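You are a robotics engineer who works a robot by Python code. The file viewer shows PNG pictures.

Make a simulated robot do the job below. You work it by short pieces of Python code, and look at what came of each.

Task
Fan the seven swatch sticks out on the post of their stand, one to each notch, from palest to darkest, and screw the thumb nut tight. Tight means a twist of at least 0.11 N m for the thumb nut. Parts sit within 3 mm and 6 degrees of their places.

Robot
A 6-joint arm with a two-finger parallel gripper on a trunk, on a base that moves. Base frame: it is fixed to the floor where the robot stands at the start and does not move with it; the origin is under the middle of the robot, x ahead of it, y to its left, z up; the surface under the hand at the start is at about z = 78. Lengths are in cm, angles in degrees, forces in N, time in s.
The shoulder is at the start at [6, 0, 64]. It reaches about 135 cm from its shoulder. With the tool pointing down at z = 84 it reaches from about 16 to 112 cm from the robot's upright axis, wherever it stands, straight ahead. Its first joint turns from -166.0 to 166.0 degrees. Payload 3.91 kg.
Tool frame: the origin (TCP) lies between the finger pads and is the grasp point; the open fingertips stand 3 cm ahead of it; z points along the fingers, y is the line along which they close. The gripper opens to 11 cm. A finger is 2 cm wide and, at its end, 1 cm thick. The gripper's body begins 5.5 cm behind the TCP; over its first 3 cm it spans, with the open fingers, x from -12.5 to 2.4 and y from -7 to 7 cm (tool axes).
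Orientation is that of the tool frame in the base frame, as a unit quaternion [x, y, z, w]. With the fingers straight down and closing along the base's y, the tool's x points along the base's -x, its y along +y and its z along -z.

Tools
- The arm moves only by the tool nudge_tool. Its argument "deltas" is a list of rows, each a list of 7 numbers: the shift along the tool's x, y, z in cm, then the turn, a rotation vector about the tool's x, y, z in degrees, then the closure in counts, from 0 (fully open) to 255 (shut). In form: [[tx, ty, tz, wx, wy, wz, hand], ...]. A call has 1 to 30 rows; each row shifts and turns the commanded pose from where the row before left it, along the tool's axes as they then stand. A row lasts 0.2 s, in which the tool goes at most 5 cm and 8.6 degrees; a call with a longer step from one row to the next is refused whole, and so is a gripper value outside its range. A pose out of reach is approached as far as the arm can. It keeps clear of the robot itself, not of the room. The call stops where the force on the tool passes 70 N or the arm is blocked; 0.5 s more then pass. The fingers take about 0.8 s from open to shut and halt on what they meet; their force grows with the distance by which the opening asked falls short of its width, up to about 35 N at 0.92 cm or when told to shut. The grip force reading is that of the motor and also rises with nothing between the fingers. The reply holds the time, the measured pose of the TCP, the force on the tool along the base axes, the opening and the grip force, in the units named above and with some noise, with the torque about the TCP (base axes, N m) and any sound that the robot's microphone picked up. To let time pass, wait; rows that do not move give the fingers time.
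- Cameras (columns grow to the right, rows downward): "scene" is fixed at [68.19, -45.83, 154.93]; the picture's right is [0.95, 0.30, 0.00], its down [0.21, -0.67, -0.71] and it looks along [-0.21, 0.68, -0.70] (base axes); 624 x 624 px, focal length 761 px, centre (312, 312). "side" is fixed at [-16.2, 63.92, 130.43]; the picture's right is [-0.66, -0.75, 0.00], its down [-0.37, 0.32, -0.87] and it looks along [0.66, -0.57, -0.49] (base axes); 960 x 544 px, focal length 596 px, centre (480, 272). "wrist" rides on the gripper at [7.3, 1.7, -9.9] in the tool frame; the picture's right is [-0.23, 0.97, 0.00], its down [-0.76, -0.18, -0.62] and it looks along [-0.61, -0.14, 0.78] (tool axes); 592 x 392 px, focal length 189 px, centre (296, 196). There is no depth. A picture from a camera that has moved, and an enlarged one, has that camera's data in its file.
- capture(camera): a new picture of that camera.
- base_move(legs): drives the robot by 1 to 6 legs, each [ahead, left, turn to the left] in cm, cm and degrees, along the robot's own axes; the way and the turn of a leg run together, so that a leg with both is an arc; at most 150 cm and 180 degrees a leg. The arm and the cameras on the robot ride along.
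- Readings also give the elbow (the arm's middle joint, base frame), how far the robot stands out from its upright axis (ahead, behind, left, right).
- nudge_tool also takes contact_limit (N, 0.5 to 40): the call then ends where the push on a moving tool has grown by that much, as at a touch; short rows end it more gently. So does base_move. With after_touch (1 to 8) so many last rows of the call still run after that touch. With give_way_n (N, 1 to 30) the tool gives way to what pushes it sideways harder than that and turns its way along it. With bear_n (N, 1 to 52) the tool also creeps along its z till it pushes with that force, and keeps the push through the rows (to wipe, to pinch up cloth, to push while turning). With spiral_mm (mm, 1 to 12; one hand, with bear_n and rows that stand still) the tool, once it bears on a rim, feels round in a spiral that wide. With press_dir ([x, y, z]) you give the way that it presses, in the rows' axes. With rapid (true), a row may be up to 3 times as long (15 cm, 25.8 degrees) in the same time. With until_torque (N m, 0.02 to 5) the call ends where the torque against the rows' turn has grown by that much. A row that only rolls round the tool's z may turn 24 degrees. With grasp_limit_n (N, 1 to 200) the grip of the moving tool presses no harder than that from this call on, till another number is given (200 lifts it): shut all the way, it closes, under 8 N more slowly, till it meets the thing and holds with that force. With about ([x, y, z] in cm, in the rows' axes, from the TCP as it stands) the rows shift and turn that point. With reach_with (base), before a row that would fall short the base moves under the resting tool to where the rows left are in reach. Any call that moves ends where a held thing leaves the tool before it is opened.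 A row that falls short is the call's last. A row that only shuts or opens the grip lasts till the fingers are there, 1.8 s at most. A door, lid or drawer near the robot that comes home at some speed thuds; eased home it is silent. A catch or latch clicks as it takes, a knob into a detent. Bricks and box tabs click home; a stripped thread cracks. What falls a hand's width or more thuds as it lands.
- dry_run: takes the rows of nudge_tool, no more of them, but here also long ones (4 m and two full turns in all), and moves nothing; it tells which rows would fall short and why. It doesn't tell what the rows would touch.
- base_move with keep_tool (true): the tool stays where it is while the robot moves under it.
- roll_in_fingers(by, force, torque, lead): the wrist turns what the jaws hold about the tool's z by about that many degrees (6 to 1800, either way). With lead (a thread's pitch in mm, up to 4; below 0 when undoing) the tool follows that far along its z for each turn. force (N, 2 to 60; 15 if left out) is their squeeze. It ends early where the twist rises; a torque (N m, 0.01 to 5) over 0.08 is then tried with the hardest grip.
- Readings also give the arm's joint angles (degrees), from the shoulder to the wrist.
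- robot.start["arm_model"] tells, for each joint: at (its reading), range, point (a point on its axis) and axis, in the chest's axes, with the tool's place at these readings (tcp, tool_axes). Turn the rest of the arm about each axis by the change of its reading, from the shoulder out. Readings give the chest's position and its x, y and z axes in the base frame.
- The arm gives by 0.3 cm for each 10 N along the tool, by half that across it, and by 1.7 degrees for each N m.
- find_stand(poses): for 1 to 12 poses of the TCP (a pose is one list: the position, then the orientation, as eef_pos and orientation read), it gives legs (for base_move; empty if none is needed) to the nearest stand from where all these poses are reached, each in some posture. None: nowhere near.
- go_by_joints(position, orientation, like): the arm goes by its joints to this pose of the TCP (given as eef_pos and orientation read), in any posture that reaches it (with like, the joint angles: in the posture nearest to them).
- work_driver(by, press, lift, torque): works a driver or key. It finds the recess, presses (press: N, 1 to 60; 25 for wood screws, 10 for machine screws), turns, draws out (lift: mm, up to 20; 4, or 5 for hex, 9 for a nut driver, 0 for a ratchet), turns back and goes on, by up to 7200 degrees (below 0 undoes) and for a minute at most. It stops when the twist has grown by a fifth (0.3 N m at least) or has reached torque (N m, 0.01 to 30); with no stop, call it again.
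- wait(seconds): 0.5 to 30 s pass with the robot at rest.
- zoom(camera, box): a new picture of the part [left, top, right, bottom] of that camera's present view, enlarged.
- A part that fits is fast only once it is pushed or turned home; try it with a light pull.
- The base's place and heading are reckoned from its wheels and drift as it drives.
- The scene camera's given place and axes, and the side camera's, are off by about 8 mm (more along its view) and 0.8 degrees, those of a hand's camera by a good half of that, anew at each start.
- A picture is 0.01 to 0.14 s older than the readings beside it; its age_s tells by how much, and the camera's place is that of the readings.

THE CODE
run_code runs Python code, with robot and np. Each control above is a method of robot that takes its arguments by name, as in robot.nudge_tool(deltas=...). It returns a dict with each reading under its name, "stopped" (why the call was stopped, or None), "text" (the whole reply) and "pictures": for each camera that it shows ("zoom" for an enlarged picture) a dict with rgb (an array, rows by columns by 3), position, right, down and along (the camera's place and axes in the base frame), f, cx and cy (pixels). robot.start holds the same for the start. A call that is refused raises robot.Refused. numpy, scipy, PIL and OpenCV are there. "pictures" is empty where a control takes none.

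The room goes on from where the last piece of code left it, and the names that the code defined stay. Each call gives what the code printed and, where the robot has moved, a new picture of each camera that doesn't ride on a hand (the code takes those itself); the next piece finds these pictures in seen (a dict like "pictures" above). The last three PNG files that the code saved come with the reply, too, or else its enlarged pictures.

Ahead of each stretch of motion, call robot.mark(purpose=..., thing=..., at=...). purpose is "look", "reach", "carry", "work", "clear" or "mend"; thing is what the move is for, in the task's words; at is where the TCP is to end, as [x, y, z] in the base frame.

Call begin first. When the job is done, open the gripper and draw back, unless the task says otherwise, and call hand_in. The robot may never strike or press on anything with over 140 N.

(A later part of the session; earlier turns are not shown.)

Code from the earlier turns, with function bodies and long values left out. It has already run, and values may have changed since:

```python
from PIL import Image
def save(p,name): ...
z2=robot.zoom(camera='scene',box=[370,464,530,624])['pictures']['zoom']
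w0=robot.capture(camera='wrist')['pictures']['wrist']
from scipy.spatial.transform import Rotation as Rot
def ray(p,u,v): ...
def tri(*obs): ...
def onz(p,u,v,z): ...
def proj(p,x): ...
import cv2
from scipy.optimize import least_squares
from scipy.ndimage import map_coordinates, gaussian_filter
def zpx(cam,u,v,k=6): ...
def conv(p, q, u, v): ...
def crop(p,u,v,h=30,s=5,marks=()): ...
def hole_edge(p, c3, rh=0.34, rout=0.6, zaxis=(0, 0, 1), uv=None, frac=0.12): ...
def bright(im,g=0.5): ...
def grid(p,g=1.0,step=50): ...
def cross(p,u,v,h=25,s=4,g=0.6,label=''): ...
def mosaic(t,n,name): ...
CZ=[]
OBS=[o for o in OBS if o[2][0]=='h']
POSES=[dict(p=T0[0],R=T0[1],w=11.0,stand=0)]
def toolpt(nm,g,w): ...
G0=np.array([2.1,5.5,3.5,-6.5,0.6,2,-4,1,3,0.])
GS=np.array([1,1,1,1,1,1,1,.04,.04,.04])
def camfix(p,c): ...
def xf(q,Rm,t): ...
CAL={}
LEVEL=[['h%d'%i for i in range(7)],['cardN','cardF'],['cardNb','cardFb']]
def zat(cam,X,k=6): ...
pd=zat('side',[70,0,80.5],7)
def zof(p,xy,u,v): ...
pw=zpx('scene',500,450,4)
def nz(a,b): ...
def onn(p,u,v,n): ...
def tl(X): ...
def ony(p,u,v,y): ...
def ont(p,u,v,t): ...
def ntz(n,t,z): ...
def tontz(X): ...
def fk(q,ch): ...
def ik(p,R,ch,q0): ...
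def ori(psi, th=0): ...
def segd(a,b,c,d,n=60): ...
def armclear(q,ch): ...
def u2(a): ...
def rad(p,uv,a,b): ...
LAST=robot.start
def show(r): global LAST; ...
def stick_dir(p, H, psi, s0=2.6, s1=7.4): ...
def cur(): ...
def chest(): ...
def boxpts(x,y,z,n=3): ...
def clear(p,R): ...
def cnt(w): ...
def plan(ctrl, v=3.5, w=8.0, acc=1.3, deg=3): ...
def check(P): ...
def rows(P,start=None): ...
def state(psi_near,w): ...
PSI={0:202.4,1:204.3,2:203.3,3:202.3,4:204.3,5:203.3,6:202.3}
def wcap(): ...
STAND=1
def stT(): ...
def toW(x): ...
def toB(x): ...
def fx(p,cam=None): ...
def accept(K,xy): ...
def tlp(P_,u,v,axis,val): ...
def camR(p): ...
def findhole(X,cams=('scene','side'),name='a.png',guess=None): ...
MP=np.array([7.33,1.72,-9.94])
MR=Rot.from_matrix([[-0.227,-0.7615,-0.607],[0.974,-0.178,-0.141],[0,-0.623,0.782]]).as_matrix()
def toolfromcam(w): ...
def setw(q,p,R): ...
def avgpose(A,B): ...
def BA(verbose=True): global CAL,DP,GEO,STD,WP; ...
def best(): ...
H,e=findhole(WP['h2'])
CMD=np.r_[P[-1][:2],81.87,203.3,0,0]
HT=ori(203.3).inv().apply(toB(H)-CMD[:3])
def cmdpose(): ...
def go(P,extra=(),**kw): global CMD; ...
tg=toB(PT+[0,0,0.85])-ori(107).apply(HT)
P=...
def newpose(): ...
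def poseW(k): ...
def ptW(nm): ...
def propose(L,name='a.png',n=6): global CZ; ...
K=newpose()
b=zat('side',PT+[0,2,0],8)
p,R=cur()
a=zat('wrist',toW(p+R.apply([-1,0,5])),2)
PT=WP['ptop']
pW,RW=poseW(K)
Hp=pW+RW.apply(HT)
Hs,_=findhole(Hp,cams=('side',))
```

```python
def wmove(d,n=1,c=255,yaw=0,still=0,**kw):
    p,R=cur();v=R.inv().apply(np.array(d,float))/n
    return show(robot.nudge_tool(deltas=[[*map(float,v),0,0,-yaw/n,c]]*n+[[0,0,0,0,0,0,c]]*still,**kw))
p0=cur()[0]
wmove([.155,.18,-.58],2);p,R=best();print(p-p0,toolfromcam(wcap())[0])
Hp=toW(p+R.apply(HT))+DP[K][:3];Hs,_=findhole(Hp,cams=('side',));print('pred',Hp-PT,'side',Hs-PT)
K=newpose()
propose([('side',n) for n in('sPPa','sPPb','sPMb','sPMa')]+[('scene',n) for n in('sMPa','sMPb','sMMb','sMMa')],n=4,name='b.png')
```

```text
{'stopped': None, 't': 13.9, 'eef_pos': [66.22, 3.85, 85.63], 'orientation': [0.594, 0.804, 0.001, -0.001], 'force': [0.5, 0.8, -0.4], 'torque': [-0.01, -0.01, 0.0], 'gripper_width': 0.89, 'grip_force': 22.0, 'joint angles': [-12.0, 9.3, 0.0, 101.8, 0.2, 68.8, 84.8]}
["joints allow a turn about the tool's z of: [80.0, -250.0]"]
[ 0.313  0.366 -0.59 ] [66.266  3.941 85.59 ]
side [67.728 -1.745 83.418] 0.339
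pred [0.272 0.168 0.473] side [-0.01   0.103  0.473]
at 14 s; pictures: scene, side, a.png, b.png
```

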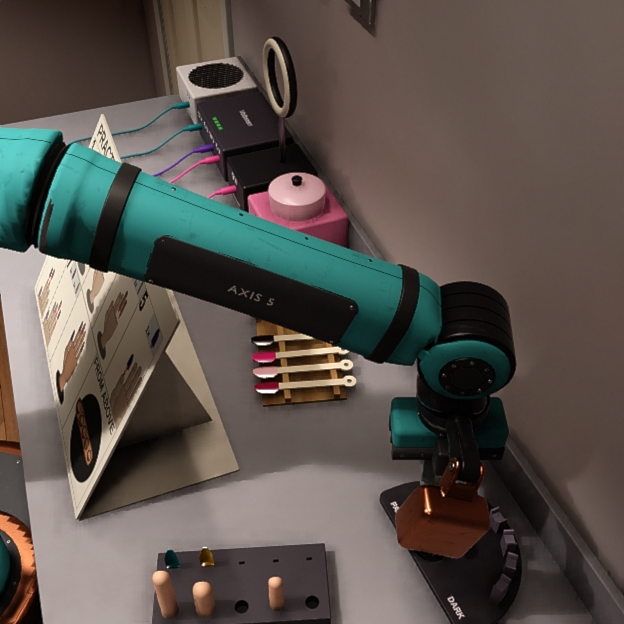

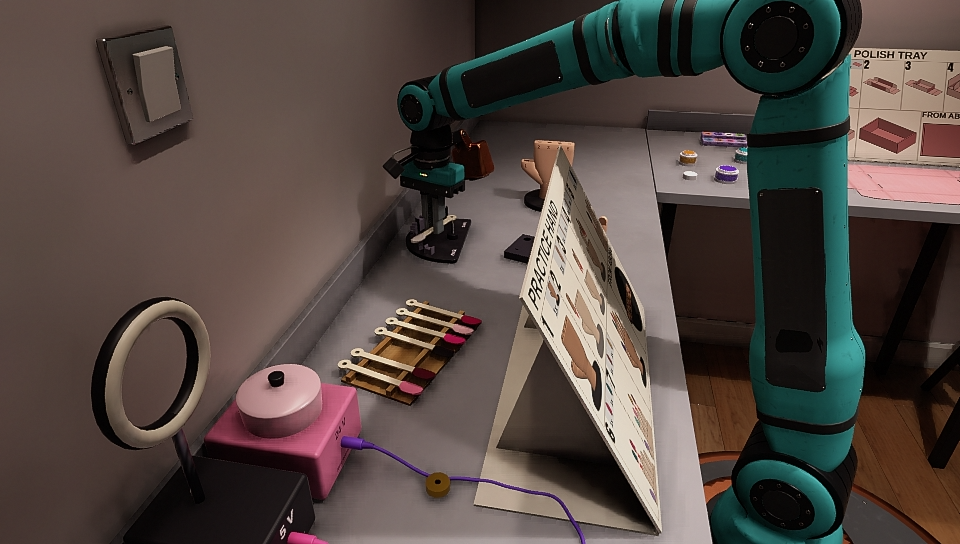

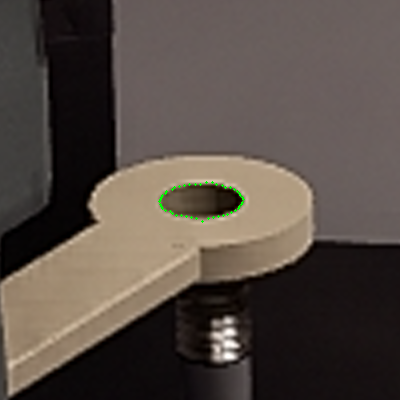

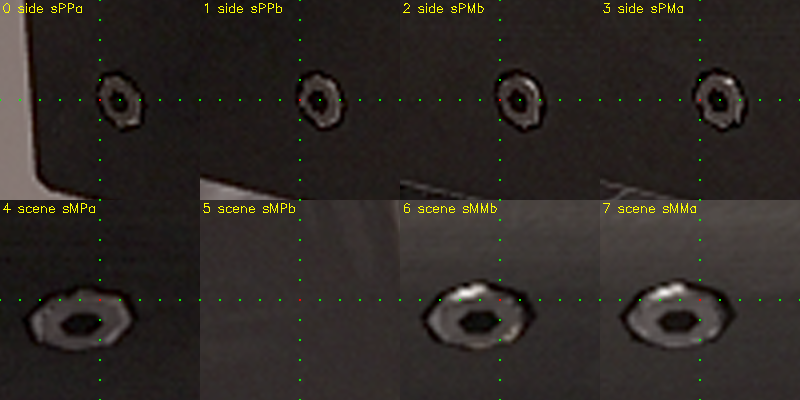

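```python
accept(K,{0:(119,102),1:(319,101),2:(519,101),3:(718,100),4:(80,323),6:(480,321),7:(679,320)})
BA();PT=WP['ptop'];print(DP[-2:])
pW0,RW0=poseW(K-1);pW,RW=poseW(K);print('moved',pW-pW0);Hp=pW+RW.apply(HT);print('pred hole-post',Hp-PT)
Hs,_=findhole(Hp,cams=('side',));print('side',Hs-PT)
print(RW.as_euler('ZYX',degrees=True))
```

```text
side AM 0 [-0.044  0.008]
   wrist BP 0 [-0.015  0.044]
cost 17.1266664534577 237 [ 2.361  4.597  2.523 -6.422  0.553  1.664 -4.864  0.968  3.008  0.08 ] [ 0.027 -0.126 -0.044] {'h0': array([45.626, 34.666, 79.631]), 'h6': array([52.52 , 18.662, 79.632]), 'ptop': array([67.746, -1.816, 82.952]), 'nut': array([21.429, 37.129, 79.237])}
[[ 0.077  0.065  0.022 -0.006  0.011 -0.014]
 [-0.037 -0.071 -0.011  0.005  0.01   0.004]]
moved [ 0.212  0.225 -0.63 ]
pred hole-post [0.155 0.025 0.441]
side [67.794 -1.756 83.393] 0.339
side [0.048 0.061 0.441]
[ 107.096   -0.136 -179.968]
at 14 s; pictures: a.png
```

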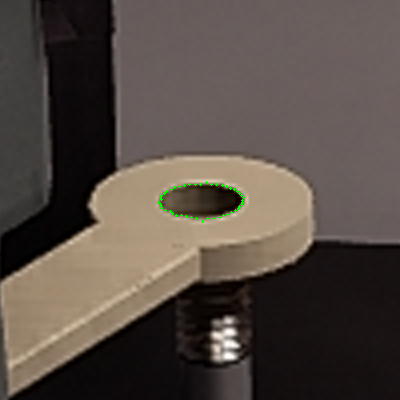

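```python
def wrows(L,c=255):
    p,R=cur();return [[*map(float,R.inv().apply(np.array(d,float))),0,0,0,c] for d in L]
r=show(robot.nudge_tool(deltas=wrows([[-.05,-.06,-.05],[0,0,-.2],[0,0,-.25],[0,0,-.3]]),contact_limit=3))
b=zat('side',PT+[0,2,0],8);Image.fromarray(grid(b,.6)).save('a.png')
```

```text
{'stopped': "stopped in row 4: the force on the tool changed by as much as was asked; the commanded pose now lies on the row's line, as far along as the tool got", 't': 15.2, 'eef_pos': [66.18, 3.81, 85.54], 'orientation': [0.594, 0.804, 0.001, -0.002], 'force': [-0.5, 0.7, -0.5], 'torque': [0.01, 0.0, -0.01], 'gripper_width': 0.89, 'grip_force': 21.6, 'joint angles': [-12.0, 9.2, 0.0, 102.0, 0.2, 68.6, 84.8]}
["joints allow a turn about the tool's z of: [80.0, -250.0]", "stopped in row 4: the force on the tool changed by as much as was asked; the commanded pose now lies on the row's line, as far along as the tool got"]
at 15 s; pictures: scene, side, a.png
```

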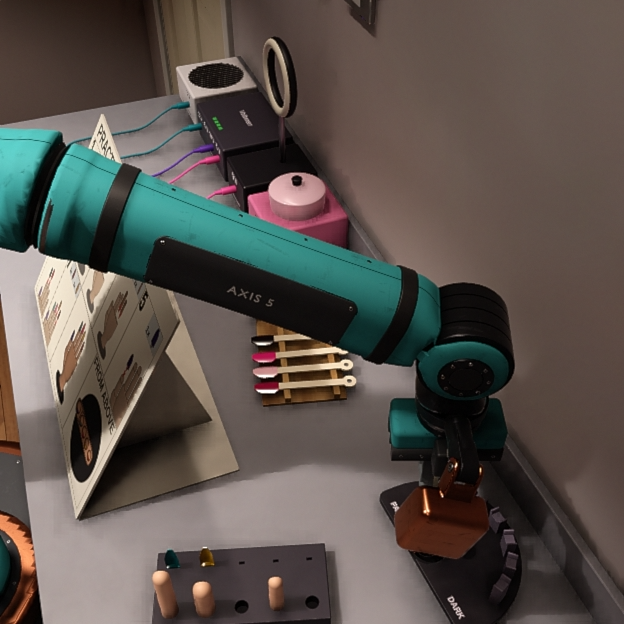

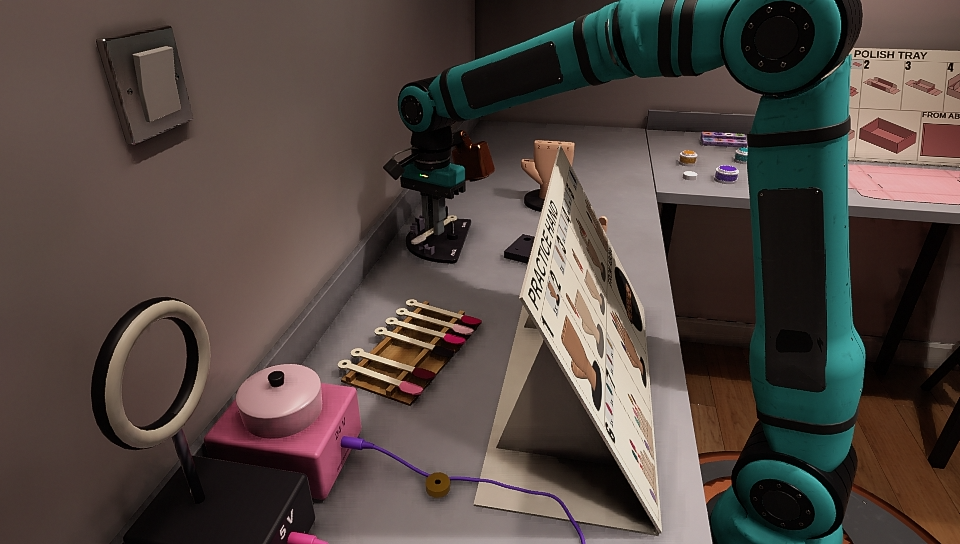

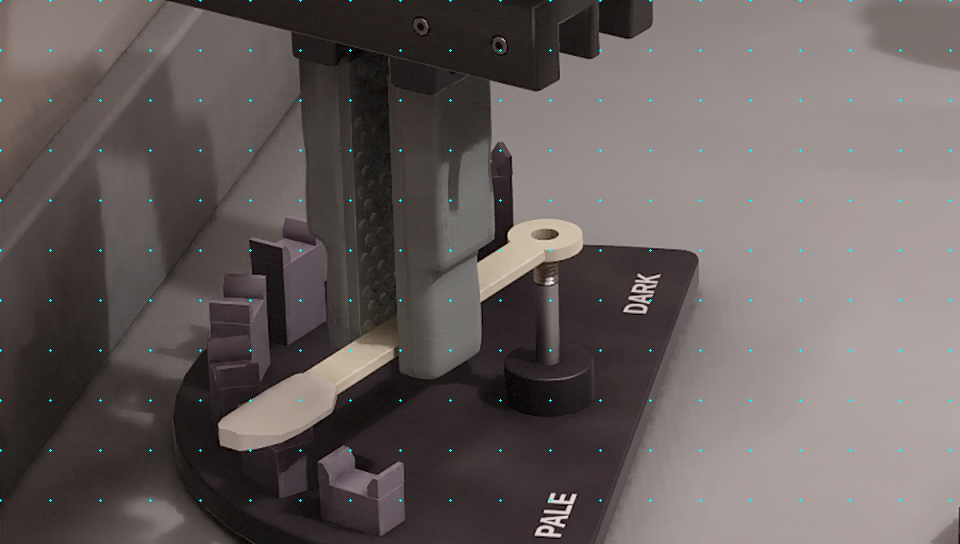

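```python
K=newpose()
propose([('side',n) for n in('sPPa','sPPb','sPMb','sPMa')]+[('scene',n) for n in('sMPa','sMPb','sMMb','sMMa')],n=4,name='a.png')
pW,RW=poseW(K)
wa=zat('wrist',pW+RW.apply([2.8,0,2.3]),5);wb=zat('wrist',pW+RW.apply([-3.5,0,2.3]),6)
for q in(wa,wb): setw(q,POSES[K]['p'],POSES[K]['R'])
Image.fromarray(np.vstack([grid(wa,.7),grid(wb,.7)])).save('b.png')
sa=zat('scene',WP['h5']+u2(203.3)*9.2,14);sb=zat('side',PT,20)
Image.fromarray(np.hstack([grid(sa,.7)[:544],grid(sb,.7)[:,200:760]])).save('c.png')
```

```text
at 15 s; pictures: a.png, b.png, c.png
```

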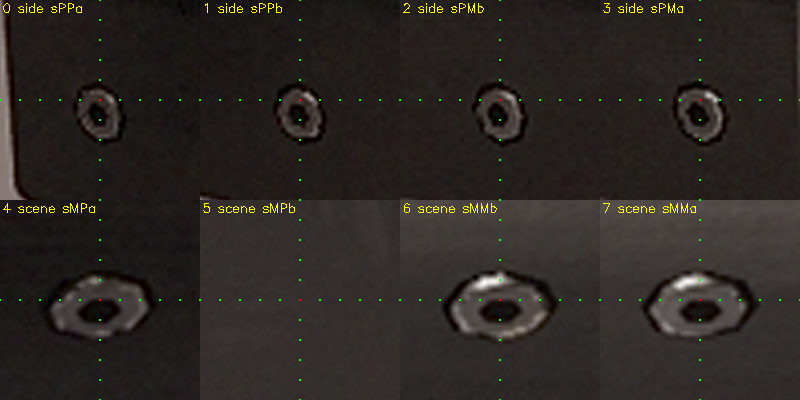

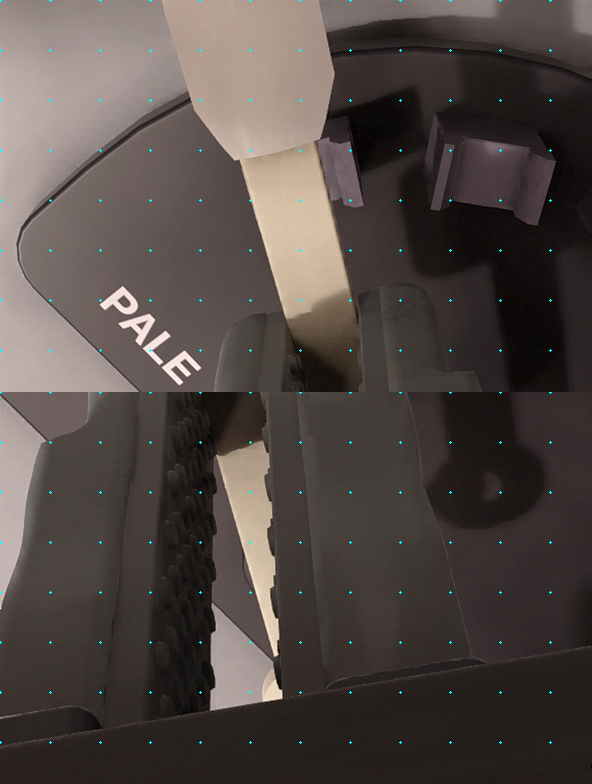

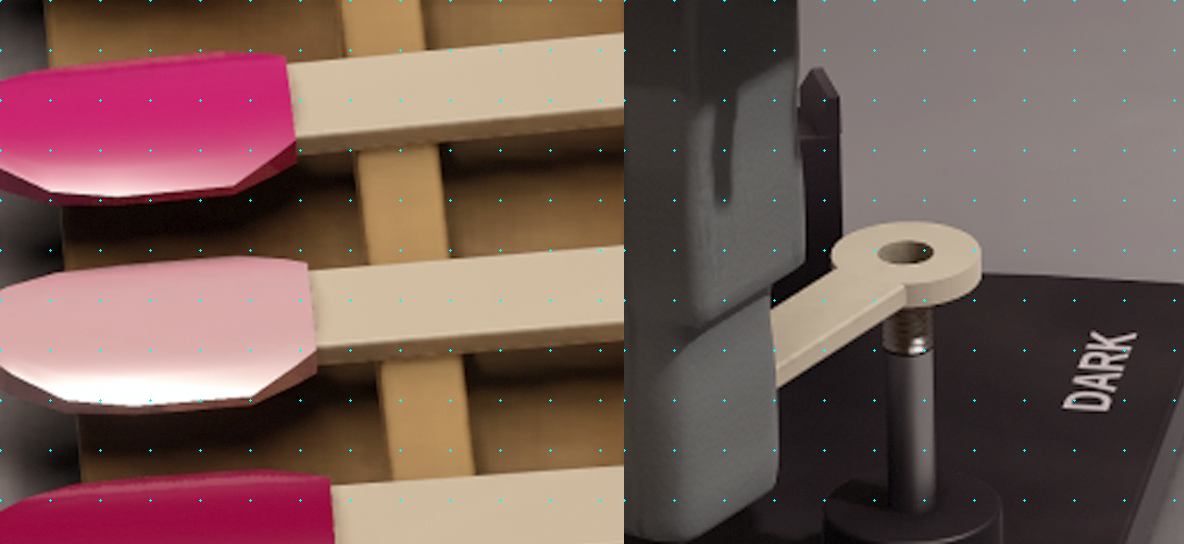

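```python
accept(K,{0:(98,115),1:(298,115),2:(498,114),3:(698,114),4:(99,312),6:(500,311),7:(697,311)})
BA();PT=WP['ptop'];print(DP[-1:])
pW0,RW0=poseW(K-1);pW,RW=poseW(K);print('moved',pW-pW0,'post in tool',RW.inv().apply(PT-pW))
Sa=fx(sa);print('nail base',[(onz(Sa,*uv,WP['h5'][2])-WP['h5'])@u2(203.3) for uv in((310,270),(317,347))],[(onz(Sa,*uv,WP['h4'][2])-WP['h4'])@u2(204.3) for uv in((288,64),(296,138))])
Wa,Wb=fx(wa),fx(wb)
for z in(2.3,2.4,2.5): print(z,[tlp(Wa,*uv,2,z) for uv in((240,159),(316,141),(279,280),(349,270))])
for z in(2.1,2.2): print(z,[tlp(Wb,*uv,2,z) for uv in((218,65),(270,280),(262,305))])
Hs,_=findhole(PT+[0,0,.3],cams=('side',))
q=fx(zat('side',Hs));uv=proj(q,Hs)
for z in(2.05,2.1,2.15,2.2): print(tlp(q,*uv,2,z))
def rect(P_,c,psi,z,w=4,h=2,res=0.01):
    U,V=np.meshgrid(np.arange(-w/2,w/2,res),np.arange(-h/2,h/2,res));X=np.r_[c[:2],z]+U[...,None]*u2(psi)-V[...,None]*u2(psi+90)
    q=proj(P_,X).astype(np.float32)-.5;return cv2.remap(np.asarray(P_['rgb']).astype(np.uint8),q[...,0],q[...,1],cv2.INTER_CUBIC)
zp=PT[2]-4.03;c=onz(fx(z2),107,182,zp)
ims=[rect(Q_,c,-49,zp) for Q_ in(fx(z2),Wa,fx(pd))];Image.fromarray(np.vstack(ims)).save('a.png')
gs=[np.clip(i.mean(2)/np.percentile(i.mean(2)[50:150,50:330],97),0.35,1).astype(np.float32) for i in ims]
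for g_ in gs[1:]:
    m=cv2.matchTemplate(g_,gs[0][40:160,50:300],cv2.TM_CCOEFF_NORMED);print(np.array(cv2.minMaxLoc(m)[3])-[50,40],m.max())
```

```text
side AM 0 [-0.044  0.007]
   wrist BP 0 [-0.015  0.043]
cost 18.581901774235487 257 [ 2.362  4.597  2.523 -6.419  0.553  1.662 -4.861  0.968  3.008  0.079] [ 0.027 -0.114 -0.045] {'h0': array([45.631, 34.669, 79.652]), 'h6': array([52.524, 18.667, 79.653]), 'ptop': array([67.745, -1.809, 82.974]), 'nut': array([21.44 , 37.133, 79.253])}
[[-0.001  0.014 -0.083 -0.01   0.01   0.001]]
moved [-0.091 -0.015 -0.164] post in tool [-5.686 -0.064  2.465]
nail base [np.float64(9.187408953702818), np.float64(9.195875881330583)] [np.float64(9.18990121042024), np.float64(9.203190548634433)]
2.3 [array([ 3.399, -0.507,  2.3  ]), array([3.389, 0.496, 2.3  ]), array([ 1.7  , -0.456,  2.3  ]), array([1.616, 0.524, 2.3  ])]
2.4 [array([ 3.371, -0.523,  2.4  ]), array([3.361, 0.488, 2.4  ]), array([ 1.658, -0.472,  2.4  ]), array([1.574, 0.516, 2.4  ])]
2.5 [array([ 3.343, -0.539,  2.5  ]), array([3.333, 0.48 , 2.5  ]), array([ 1.617, -0.487,  2.5  ]), array([1.532, 0.509, 2.5  ])]
2.1 [array([-0.974, -0.473,  2.1  ]), array([-4.928, -0.628,  2.1  ]), array([-5.423, -0.861,  2.1  ])]
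2.2 [array([-1.038, -0.489,  2.2  ]), array([-5.024, -0.646,  2.2  ]), array([-5.523, -0.88 ,  2.2  ])]
side [67.833 -1.874 83.274] 0.343
[-5.566 -0.142  2.05 ]
[-5.658 -0.077  2.1  ]
[-5.751 -0.012  2.15 ]
[-5.843  0.052  2.2  ]
[5 8] 0.98128873
[11  0] 0.9703637
at 15 s; pictures: a.png
```

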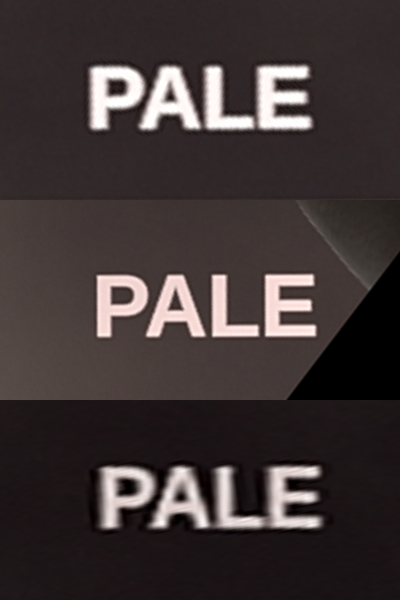

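```python
c0=np.r_[c[:2],zp]
for cam,q,Q_,o in(('scene',z2,fx(z2),(0,0)),('wrist',wa,Wa,(5,8)),('side',pd,fx(pd),(11,0))):
    OBS.append((cam,q,'pale',proj(Q_,c0+.01*o[0]*u2(-49)-.01*o[1]*u2(41)),K))
L=[('wrist',wa,'n1a',438,113),('wrist',wa,'n1b',431,209),('wrist',wa,'n1c',556,156),('wrist',wa,'n1d',540,225),
('scene',pw,'n1a',110,438),('scene',pw,'n1b',96,472),('scene',pw,'n1c',167,453),('scene',pw,'n1d',156,487),
('side',pd,'n1a',339,355),('side',pd,'n1b',372,345),('side',pd,'n1c',308,332),('side',pd,'n1d',340,323)]
CZ=[[a_,b_,n_,np.array([u,v],float)] for a_,b_,n_,u,v in L]
mosaic([cross(q,*c_,h=50 if cam=='wrist' else 25,s=2 if cam=='wrist' else 4,label='%d %s'%(i,n_)) for i,(cam,q,n_,c_) in enumerate(CZ)],4,'a.png')
```

```text
at 15 s; pictures: a.png
```

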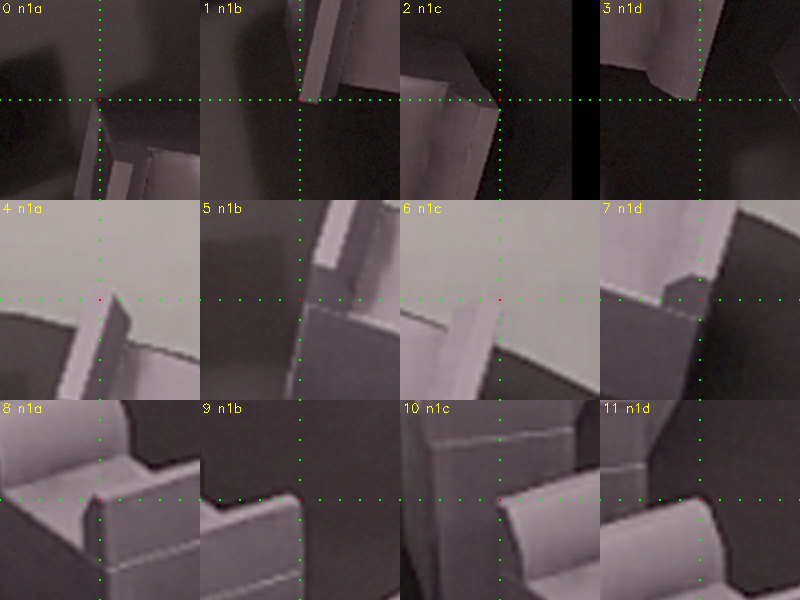

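```python
accept(K,{1:(300,101),5:(313,264),9:(301,500),2:(500,111),6:(504,300),10:(500,503),3:(696,100),11:(697,497)})
BA();PT=WP['ptop'];print(DP[-1:],CAL['wrist'],[WP[n]-PT for n in('pale','n1b','n1c','n1d')])
pW,RW=poseW(K);print('post in tool',RW.inv().apply(PT-pW))
Wa,Wb=fx(wa),fx(wb)
for z in(2.3,2.4): print(z,[tlp(Wa,*uv,2,z) for uv in((240,159),(316,141),(279,280),(349,270))])
for z in(2.15,): print(z,[tlp(Wb,*uv,2,z) for uv in((218,65),(270,280),(262,305))])
Hs,_=findhole(PT+[0,0,.3],cams=('side',))
q=fx(zat('side',Hs));uv=proj(q,Hs)
for z in(2.05,2.1,2.15,2.2): print(tlp(q,*uv,2,z))
m=(WP['n1b']+WP['n1d'])/2-PT;print(np.degrees(np.arctan2(m[1],m[0])),np.hypot(*m[:2]))
B_=fx(b);print('nail base side',[tlp(B_,336,389,1,y) for y in(-.5,)],'shaft near finger',tlp(B_,398,346,1,-.5),tlp(B_,545,248,1,-.5))
```

```text
scene BP 0 [-0.043  0.016]
   side AM 0 [-0.044  0.006]
   wrist BP 0 [-0.015  0.041]
   wrist AM 0 [-0.036 -0.041]
cost 20.385701800377355 279 [ 2.363  4.597  2.523 -6.417  0.553  1.661 -4.859  0.967  3.008  0.078] [ 0.034 -0.109 -0.048] {'h0': array([45.64 , 34.675, 79.651]), 'h6': array([52.533, 18.674, 79.652]), 'ptop': array([67.754, -1.803, 82.973]), 'nut': array([21.449, 37.138, 79.249])}
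[[ 0.001  0.011 -0.081 -0.034 -0.001  0.   ]] [-0.109  0.466  0.134 -0.147  0.177  0.294] [array([-5.084,  3.81 , -3.984]), array([-0.251,  7.245, -2.209]), array([ 1.55 ,  8.113, -2.207]), array([ 1.471,  7.115, -2.196])]
post in tool [-5.678 -0.062  2.471]
2.3 [array([ 3.401, -0.508,  2.3  ]), array([3.392, 0.495, 2.3  ]), array([ 1.703, -0.457,  2.3  ]), array([1.62 , 0.523, 2.3  ])]
2.4 [array([ 3.373, -0.524,  2.4  ]), array([3.364, 0.487, 2.4  ]), array([ 1.661, -0.472,  2.4  ]), array([1.577, 0.515, 2.4  ])]
2.15 [array([-1.002, -0.481,  2.15 ]), array([-4.969, -0.637,  2.15 ]), array([-5.466, -0.87 ,  2.15 ])]
side [67.842 -1.867 83.273] 0.343
[-5.546 -0.146  2.05 ]
[-5.638 -0.082  2.1  ]
[-5.73  -0.017  2.15 ]
[-5.823  0.048  2.2  ]
85.14264517661223 7.2059719979748
nail base side [array([ 3.367, -0.5  ,  2.445])] shaft near finger [ 0.968 -0.5    2.326] [-5.033 -0.5    2.131]
at 15 s; pictures: a.png
```

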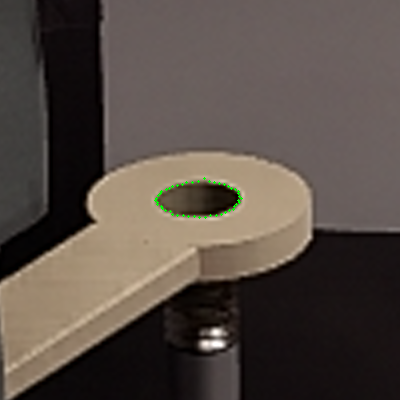

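```python
r=show(robot.nudge_tool(deltas=[[.12,-.075,0,0,0,0,255],[0,0,.1,0,0,0,255],[0,0,.2,0,0,0,255],[0,0,.25,0,0,0,255],[0,0,.25,0,0,0,255]],contact_limit=4))
b=zat('side',PT+[0,2,0],8);Image.fromarray(grid(b,.6)).save('a.png')
```

```text
{'stopped': None, 't': 16.6, 'eef_pos': [66.11, 3.79, 84.71], 'orientation': [0.594, 0.804, 0.001, -0.002], 'force': [-2.0, 1.3, 1.1], 'torque': [-0.03, 0.06, -0.05], 'gripper_width': 0.89, 'grip_force': 21.9, 'joint angles': [-12.0, 9.4, 0.0, 102.6, 0.2, 67.9, 84.8]}
["joints allow a turn about the tool's z of: [80.0, -250.0]"]
at 17 s; pictures: scene, side, a.png
```

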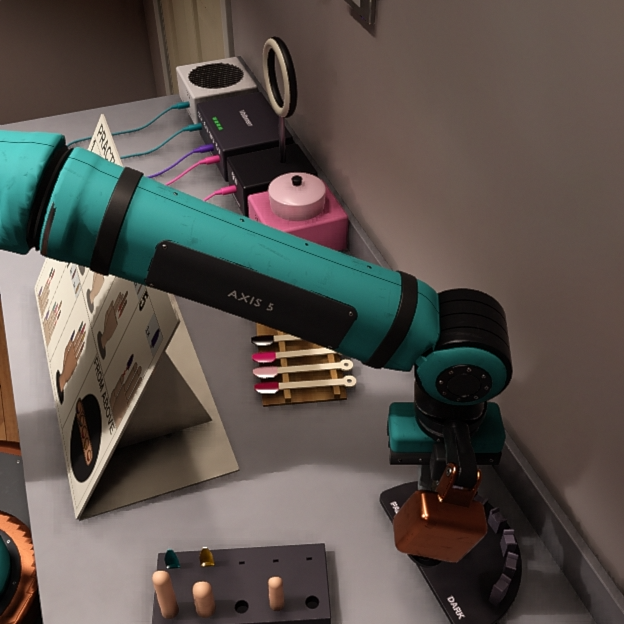

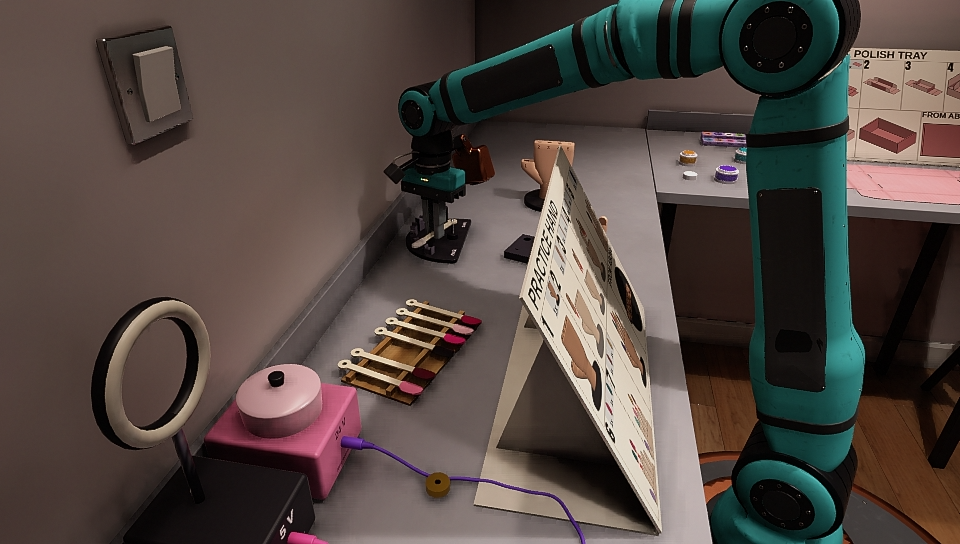

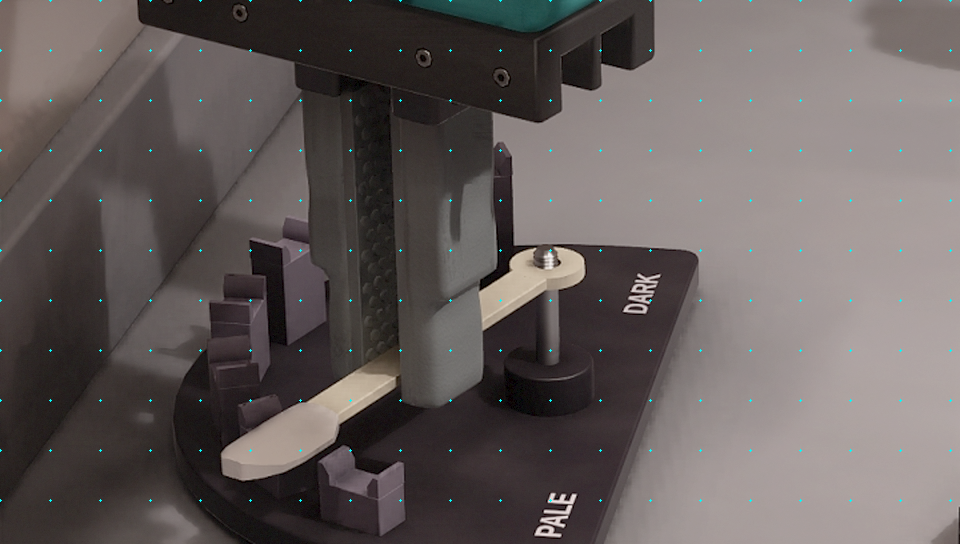

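```python
r=show(robot.nudge_tool(deltas=wrows([[-.03,.04,-.3],[0,0,-.45],[0,0,-.45],[0,0,-.45],[0,0,-.35]]),contact_limit=5))
if not r['stopped']:
    robot.mark(purpose='clear',thing='palest (white) swatch stick',at=list(cur()[0]))
    r=show(robot.nudge_tool(deltas=[[0,0,0,0,0,0,cnt(2.0)]]))
b=zat('side',PT+[0,2,0],8);Image.fromarray(grid(b,.6)).save('a.png')
wcap();p,R=cur();a=zat('wrist',toW(p+R.apply([0,0,3])),2.5);Image.fromarray(grid(a,.6)).save('b.png')
```

```text
{'stopped': "stopped in row 5: the force on the tool changed by as much as was asked; the commanded pose now lies on the row's line, as far along as the tool got", 't': 18.5, 'eef_pos': [66.08, 3.91, 82.88], 'orientation': [0.594, 0.804, 0.002, -0.002], 'force': [0.6, 0.7, 1.3], 'torque': [0.04, -0.02, 0.01], 'gripper_width': 0.89, 'grip_force': 22.0, 'joint angles': [-12.0, 9.9, 0.0, 104.0, 0.3, 66.0, 84.8]}
["joints allow a turn about the tool's z of: [80.0, -250.0]", "stopped in row 5: the force on the tool changed by as much as was asked; the commanded pose now lies on the row's line, as far along as the tool got"]
at 19 s; pictures: scene, side, a.png, b.png
```

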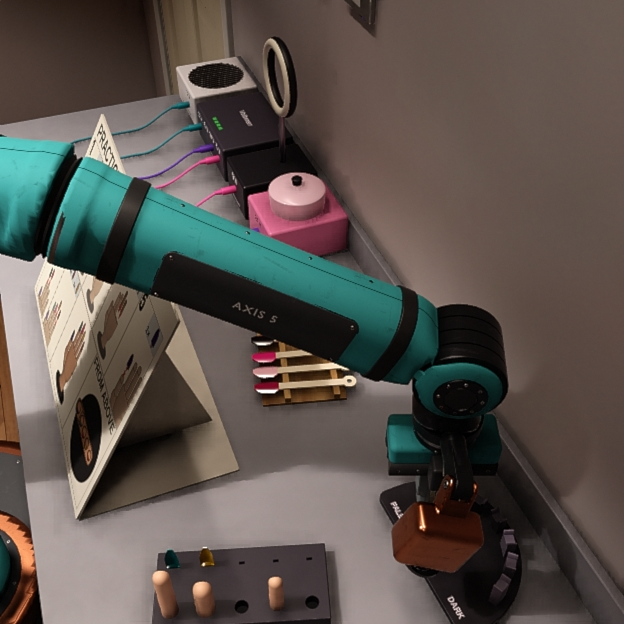

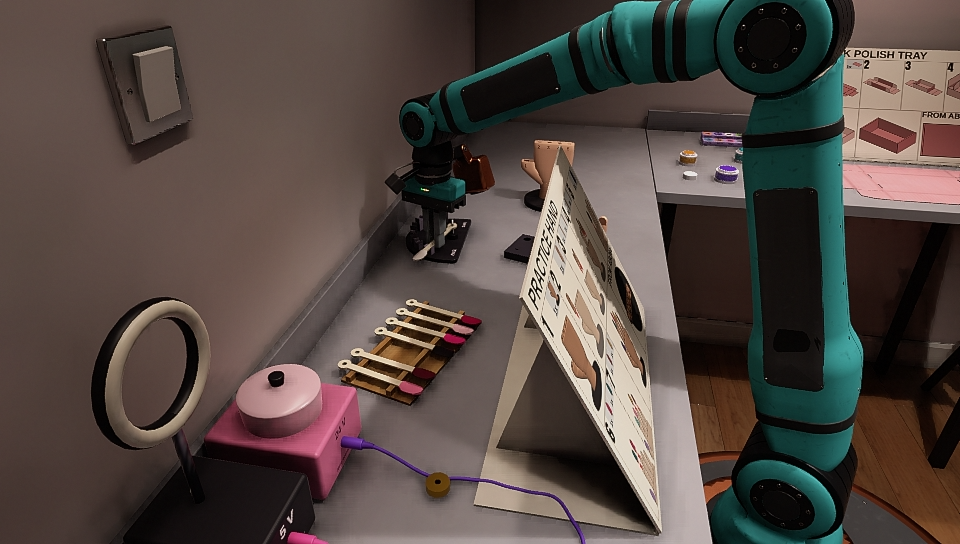

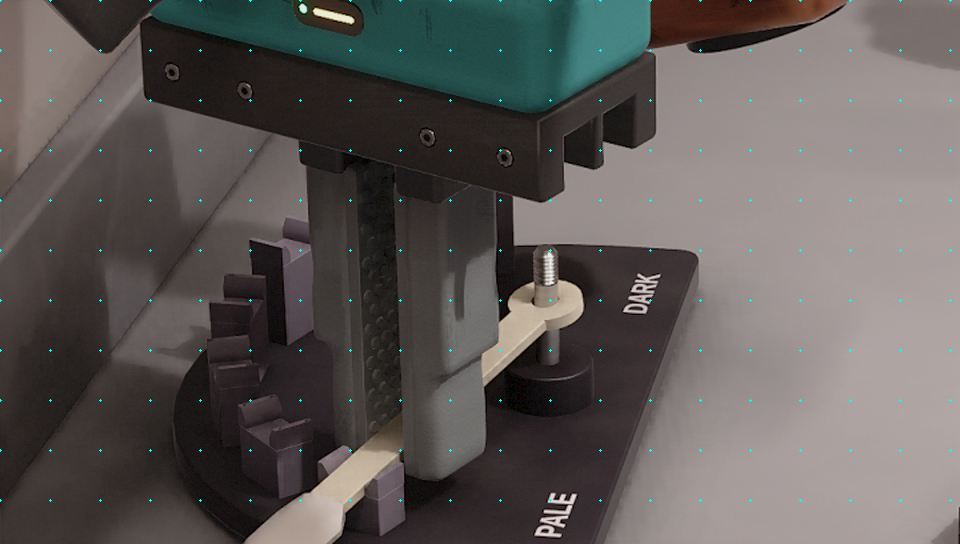

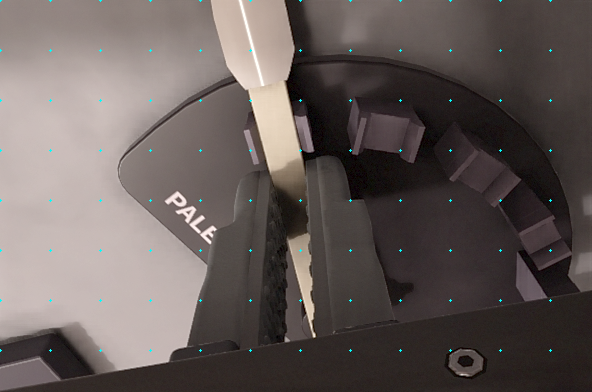

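```python
robot.mark(purpose='clear',thing='palest (white) swatch stick',at=list(cur()[0]))
r=show(robot.nudge_tool(deltas=[[0,0,0,0,0,0,cnt(2.0)]]))
b=zat('side',PT+[0,2,0],8);Image.fromarray(grid(b,.6)).save('b.png')
K=newpose()
propose([('side',n) for n in('sPPa','sPPb','sPMb','sPMa')]+[('scene',n) for n in('sMPa','sMPb','sMMb','sMMa')]+[('side','ptop')],n=5,name='a.png')
```

```text
{'stopped': None, 't': 19.1, 'eef_pos': [66.07, 3.93, 82.83], 'orientation': [0.594, 0.804, 0.001, -0.003], 'force': [-0.2, 0.1, -0.3], 'torque': [0.01, 0.03, 0.01], 'gripper_width': 2.0, 'grip_force': 0.2, 'joint angles': [-12.0, 9.9, 0.0, 104.0, 0.3, 66.0, 84.8]}
['mean force: [0.18, -0.29, 0.84]', "joints allow a turn about the tool's z of: [80.0, -250.0]"]
at 19 s; pictures: scene, side, b.png, a.png
```

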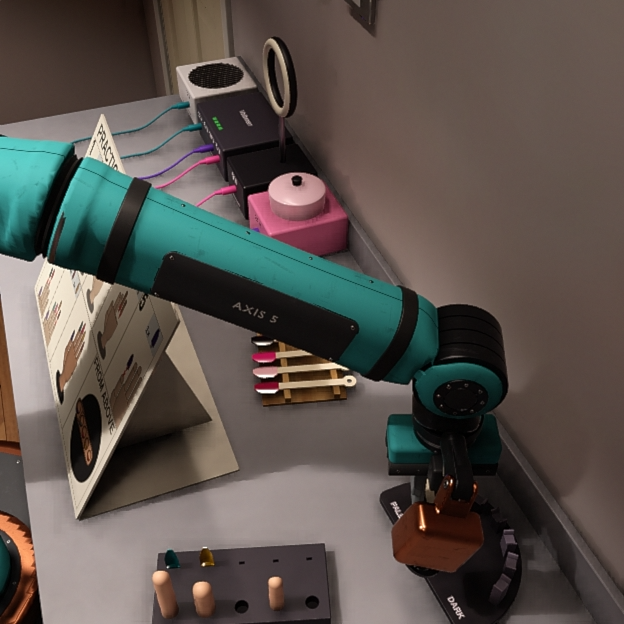

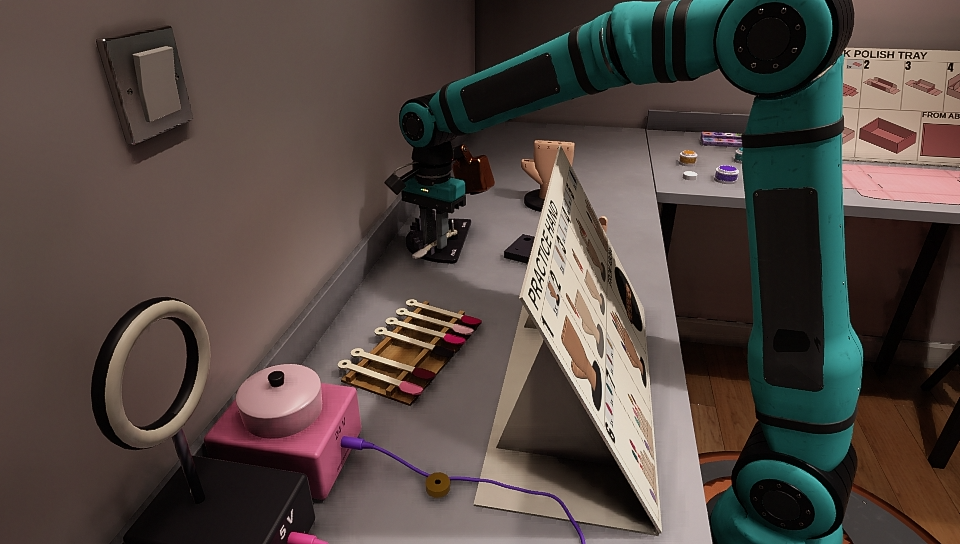

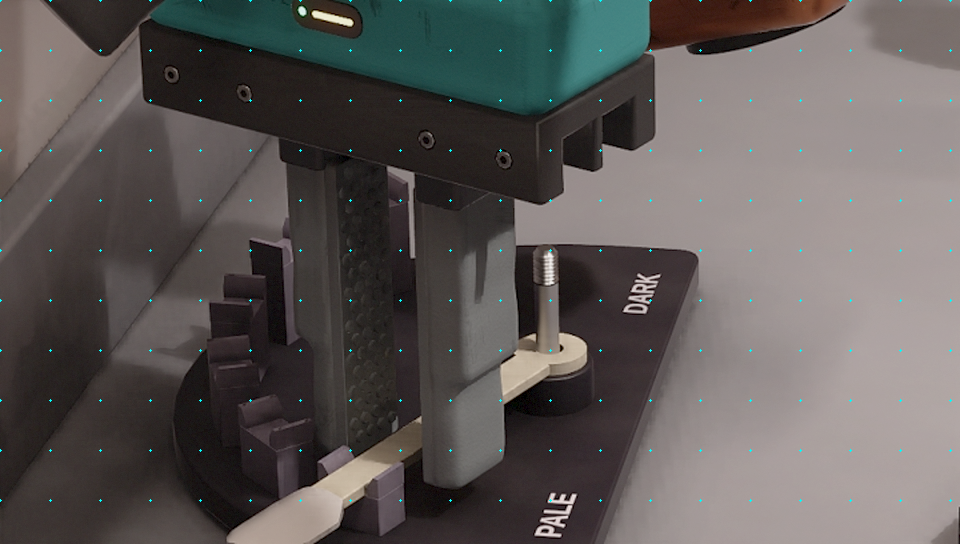

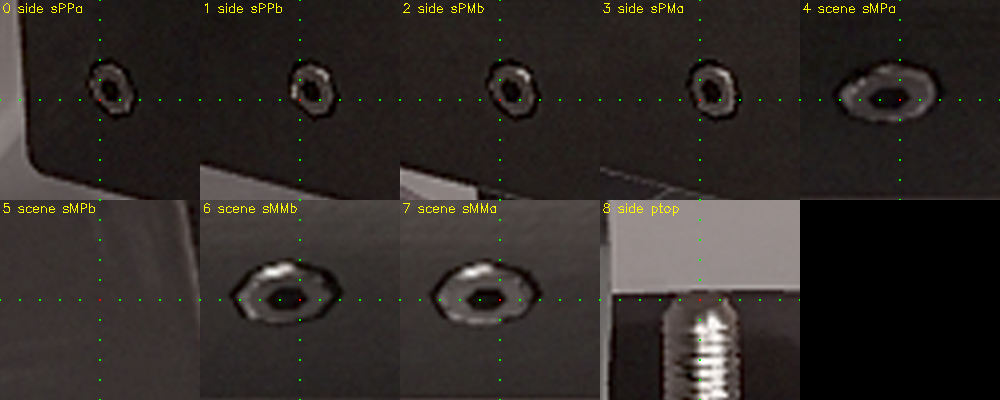

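```python
accept(K,{0:(110,91),1:(311,91),2:(511,91),3:(711,91),4:(888,98),6:(286,299),7:(485,299)})
BA();PT=WP['ptop'];print(DP[-1])
def setcmd(k,psi,w):
    global CMD
    pW,RW=poseW(k);R=Rot.from_matrix(stT()[0].T)*RW;x=R.apply([1,0,0]);a=np.degrees(np.arctan2(x[1],x[0]));a+=360*round((psi-a)/360)
    CMD=np.r_[toB(pW),a,np.degrees(np.arcsin(x[2])),w];print('CMD',CMD)
setcmd(K,107,2.0);CMD[3:5]=107,0
def grasp_pose(i,d,th=0,depth=.6):
    # fingertip middle 'depth' under the stick's top, d from the hole
    return toB(WP['h%d'%i]+u2(PSI[i])*d-[0,0,depth])-ori(PSI[i],th).apply([0,0,3])
g=grasp_pose(5,3.7);ps_=PSI[5]
P=plan([CMD,CMD+[0,0,3,0,0,0],np.r_[CMD[:2]+[-2.5,1],88.5,115,0,2],np.r_[g[:2],88.5,ps_,0,2],np.r_[g[:2],86,ps_,0,2],np.r_[g+[0,0,1.5],ps_,0,2]])
if check(P)>1:
    robot.mark(purpose='reach',thing='second (light pink) swatch stick',at=list(g));r=go(P)
def rectT(Q,pW,RW,z,x=(-2,8),y=(-2.5,2.5),res=.01,slope=0):
    U,V=np.meshgrid(np.arange(*x,res),np.arange(*y,res));X=pW+np.stack([U,V,z+slope*U],-1)@RW.as_matrix().T
    q=proj(Q,X).astype(np.float32)-.5;return cv2.remap(np.asarray(Q['rgb']).astype(np.uint8),q[...,0],q[...,1],cv2.INTER_CUBIC)
def wtool(Xt,k=6):
    # enlarged wrist picture about a tool point; its camera is given in the tool frame
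    def tf(p): q=dict(p);setw(q,np.zeros(3),Rot.identity());return camfix(q,CAL['wrist'])
    return tf(zpx('wrist',*proj(tf(w0),Xt),k))
def stickT(z,xb,slope=0,name='a.png'):
    Q=wtool([xb-1.5,0,z+slope*(xb-1.5)],3.5);im=rectT(Q,np.zeros(3),Rot.identity(),z,x=(-1,9),y=(-1.5,1.5),slope=slope);f=gaussian_filter(im.astype(float),(1.5,1.5,0))
    xs=np.arange(1.7,max(xb-.3,2.1),.05);E=[]
    for x in xs:
        d=np.gradient(f[:,int((x+1)*100),2]);E.append([(np.argmax(d[60:140])+60)/100-1.5,(np.argmin(d[160:240])+160)/100-1.5])
    E=np.array(E);m=least_squares(lambda a:a[0]+a[1]*xs-E.mean(1),[0,0],loss='soft_l1',f_scale=.01).x
    j=int((m[0]+m[1]*xb+1.5)*100);d=np.linalg.norm(np.gradient(f[j-30:j+30].mean(0),axis=0),axis=1);i0=int((xb+1)*100)-50;x1=(i0+np.argmax(d[i0:i0+100]))/100-1
    for x,e in zip(xs,E):
        for y in e: cv2.circle(im,(int((x+1)*100),int((y+1.5)*100)),1,(0,255,0),-1)
    cv2.line(im,(int((x1+1)*100),60),(int((x1+1)*100),240),(0,255,255),1);Image.fromarray(im).save(name)
    print('width %.3f y0 %.3f yaw %.2f nail base %.3f -> hole x %.3f'%(np.median(np.diff(E)),m[0],np.degrees(m[1]),x1,x1-9.195/np.hypot(1,slope)));return m,x1
p,R=best();z=toW(p)[2]-WP['h5'][2];print(z);m,x1=stickT(z,5.5)
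```

```text
scene BP 0 [-0.042  0.016]
   side AM 0 [-0.044  0.006]
   wrist BP 0 [-0.017  0.041]
   wrist AM 0 [-0.036 -0.042]
cost 21.635901551674827 299 [ 2.363  4.598  2.523 -6.42   0.553  1.663 -4.861  0.967  3.008  0.079] [ 0.028 -0.122 -0.05 ] {'h0': array([45.641, 34.677, 79.637]), 'h6': array([52.536, 18.673, 79.638]), 'ptop': array([67.762, -1.807, 82.958]), 'nut': array([21.444, 37.138, 79.235])}
[-0.04  -0.047  0.055  0.012 -0.009  0.004]
CMD [ 66.018   3.883  82.805 107.113   0.356   2.   ]
16 rows; clear {'wall': 2.7, 'skirt': 5.3, 'forearm': 3.6} J [-33.  -1. 103.  -0.  65.   9.] [-12.  10. 115.  -0.  70.  85.]
{'stopped': None, 't': 22.9, 'eef_pos': [47.93, 20.25, 83.57], 'orientation': [-0.201, 0.98, 0.0, 0.0], 'force': [0.7, -0.4, 0.0], 'torque': [-0.02, -0.03, 0.01], 'gripper_width': 2.0, 'grip_force': 0.0, 'joint angles': [-32.6, -0.1, 0.0, 115.1, 0.0, 64.7, 9.3]}
["joints allow a turn about the tool's z of: [160.0, -180.0]"]
cmd [ 47.939  20.043  83.537 203.3     0.      2.   ] meas-cmd [-0.009  0.207  0.033]
3.907296992645925
width 0.990 y0 -0.119 yaw -0.10 nail base 5.610 -> hole x -3.585
at 23 s; pictures: scene, side, a.png
```

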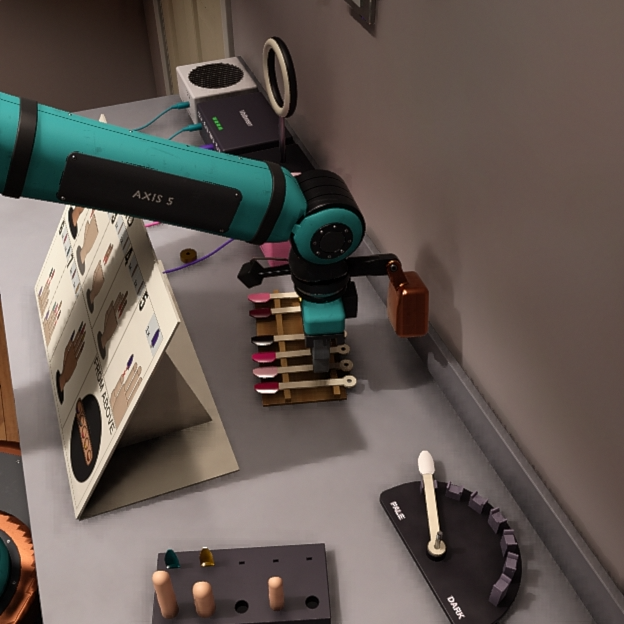

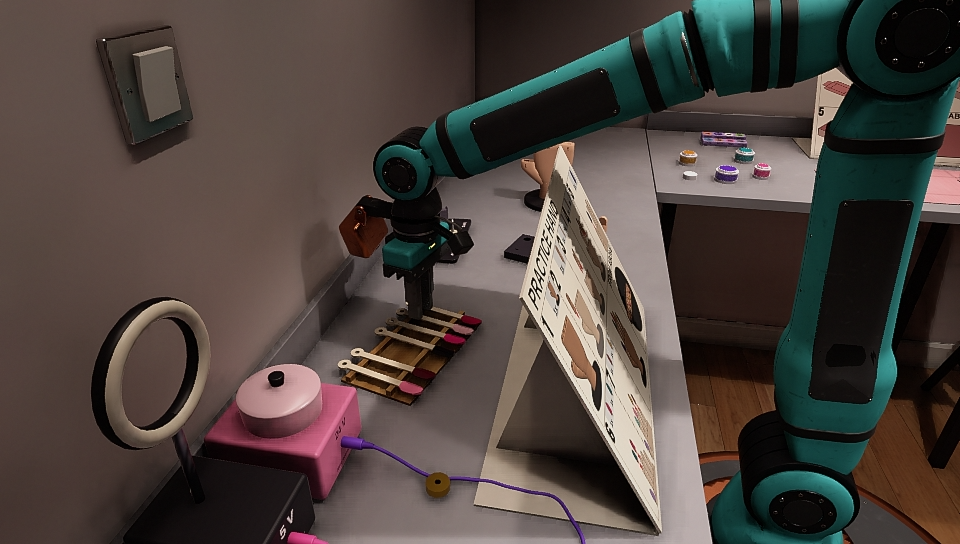

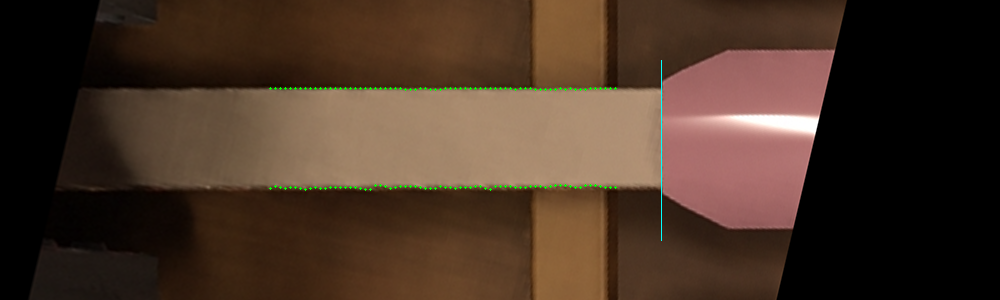

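```python
def grip(dy,dz=1.5,dx=0,w=2.0):
    global CMD
    R=ori(CMD[3],CMD[4]);v=R.inv().apply([0,0,-dz]);s=R.inv().apply(u2(CMD[3])*dx)+[0,dy,0];c=cnt(w)
    rw=[[*map(float,v*.5+s),0,0,0,c],[*map(float,v*.5),0,0,0,c],[0,0,0,0,0,0,c],[0,0,0,0,0,0,255]]
    r=show(robot.nudge_tool(deltas=rw,grasp_limit_n=200));CMD[:3]+=R.apply(v+s);CMD[5]=0;print('meas-cmd',best()[0]-CMD[:3])
grip(-.12)
z=toW(best()[0])[2]-WP['h5'][2];print(z);m,x1=stickT(z,5.6,name='b.png')
H,e=findhole(WP['h5'],cams=('scene',));print(H-WP['h5'])
a=zat('scene',PT+[3,4,-2],3.5);Image.fromarray(grid(a,.6)).save('c.png')
```

```text
{'stopped': None, 't': 24.2, 'eef_pos': [47.93, 20.12, 82.09], 'orientation': [-0.201, 0.98, -0.001, -0.001], 'force': [-0.1, 0.4, 1.2], 'torque': [0.0, 0.0, -0.01], 'gripper_width': 0.92, 'grip_force': 35.1, 'joint angles': [-32.6, 0.4, 0.0, 116.4, -0.1, 63.0, 9.3]}
['mean force: [-0.3, 0.01, 0.03]', "joints allow a turn about the tool's z of: [160.0, -180.0]"]
meas-cmd [-0.093  0.224  0.   ]
2.4003717390275625
width 0.990 y0 -0.005 yaw -0.25 nail base 5.490 -> hole x -3.705
scene [51.333 21.427 79.637] 0.347
[-0.051  0.084  0.   ]
at 24 s; pictures: scene, side, b.png, a.png, c.png
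```

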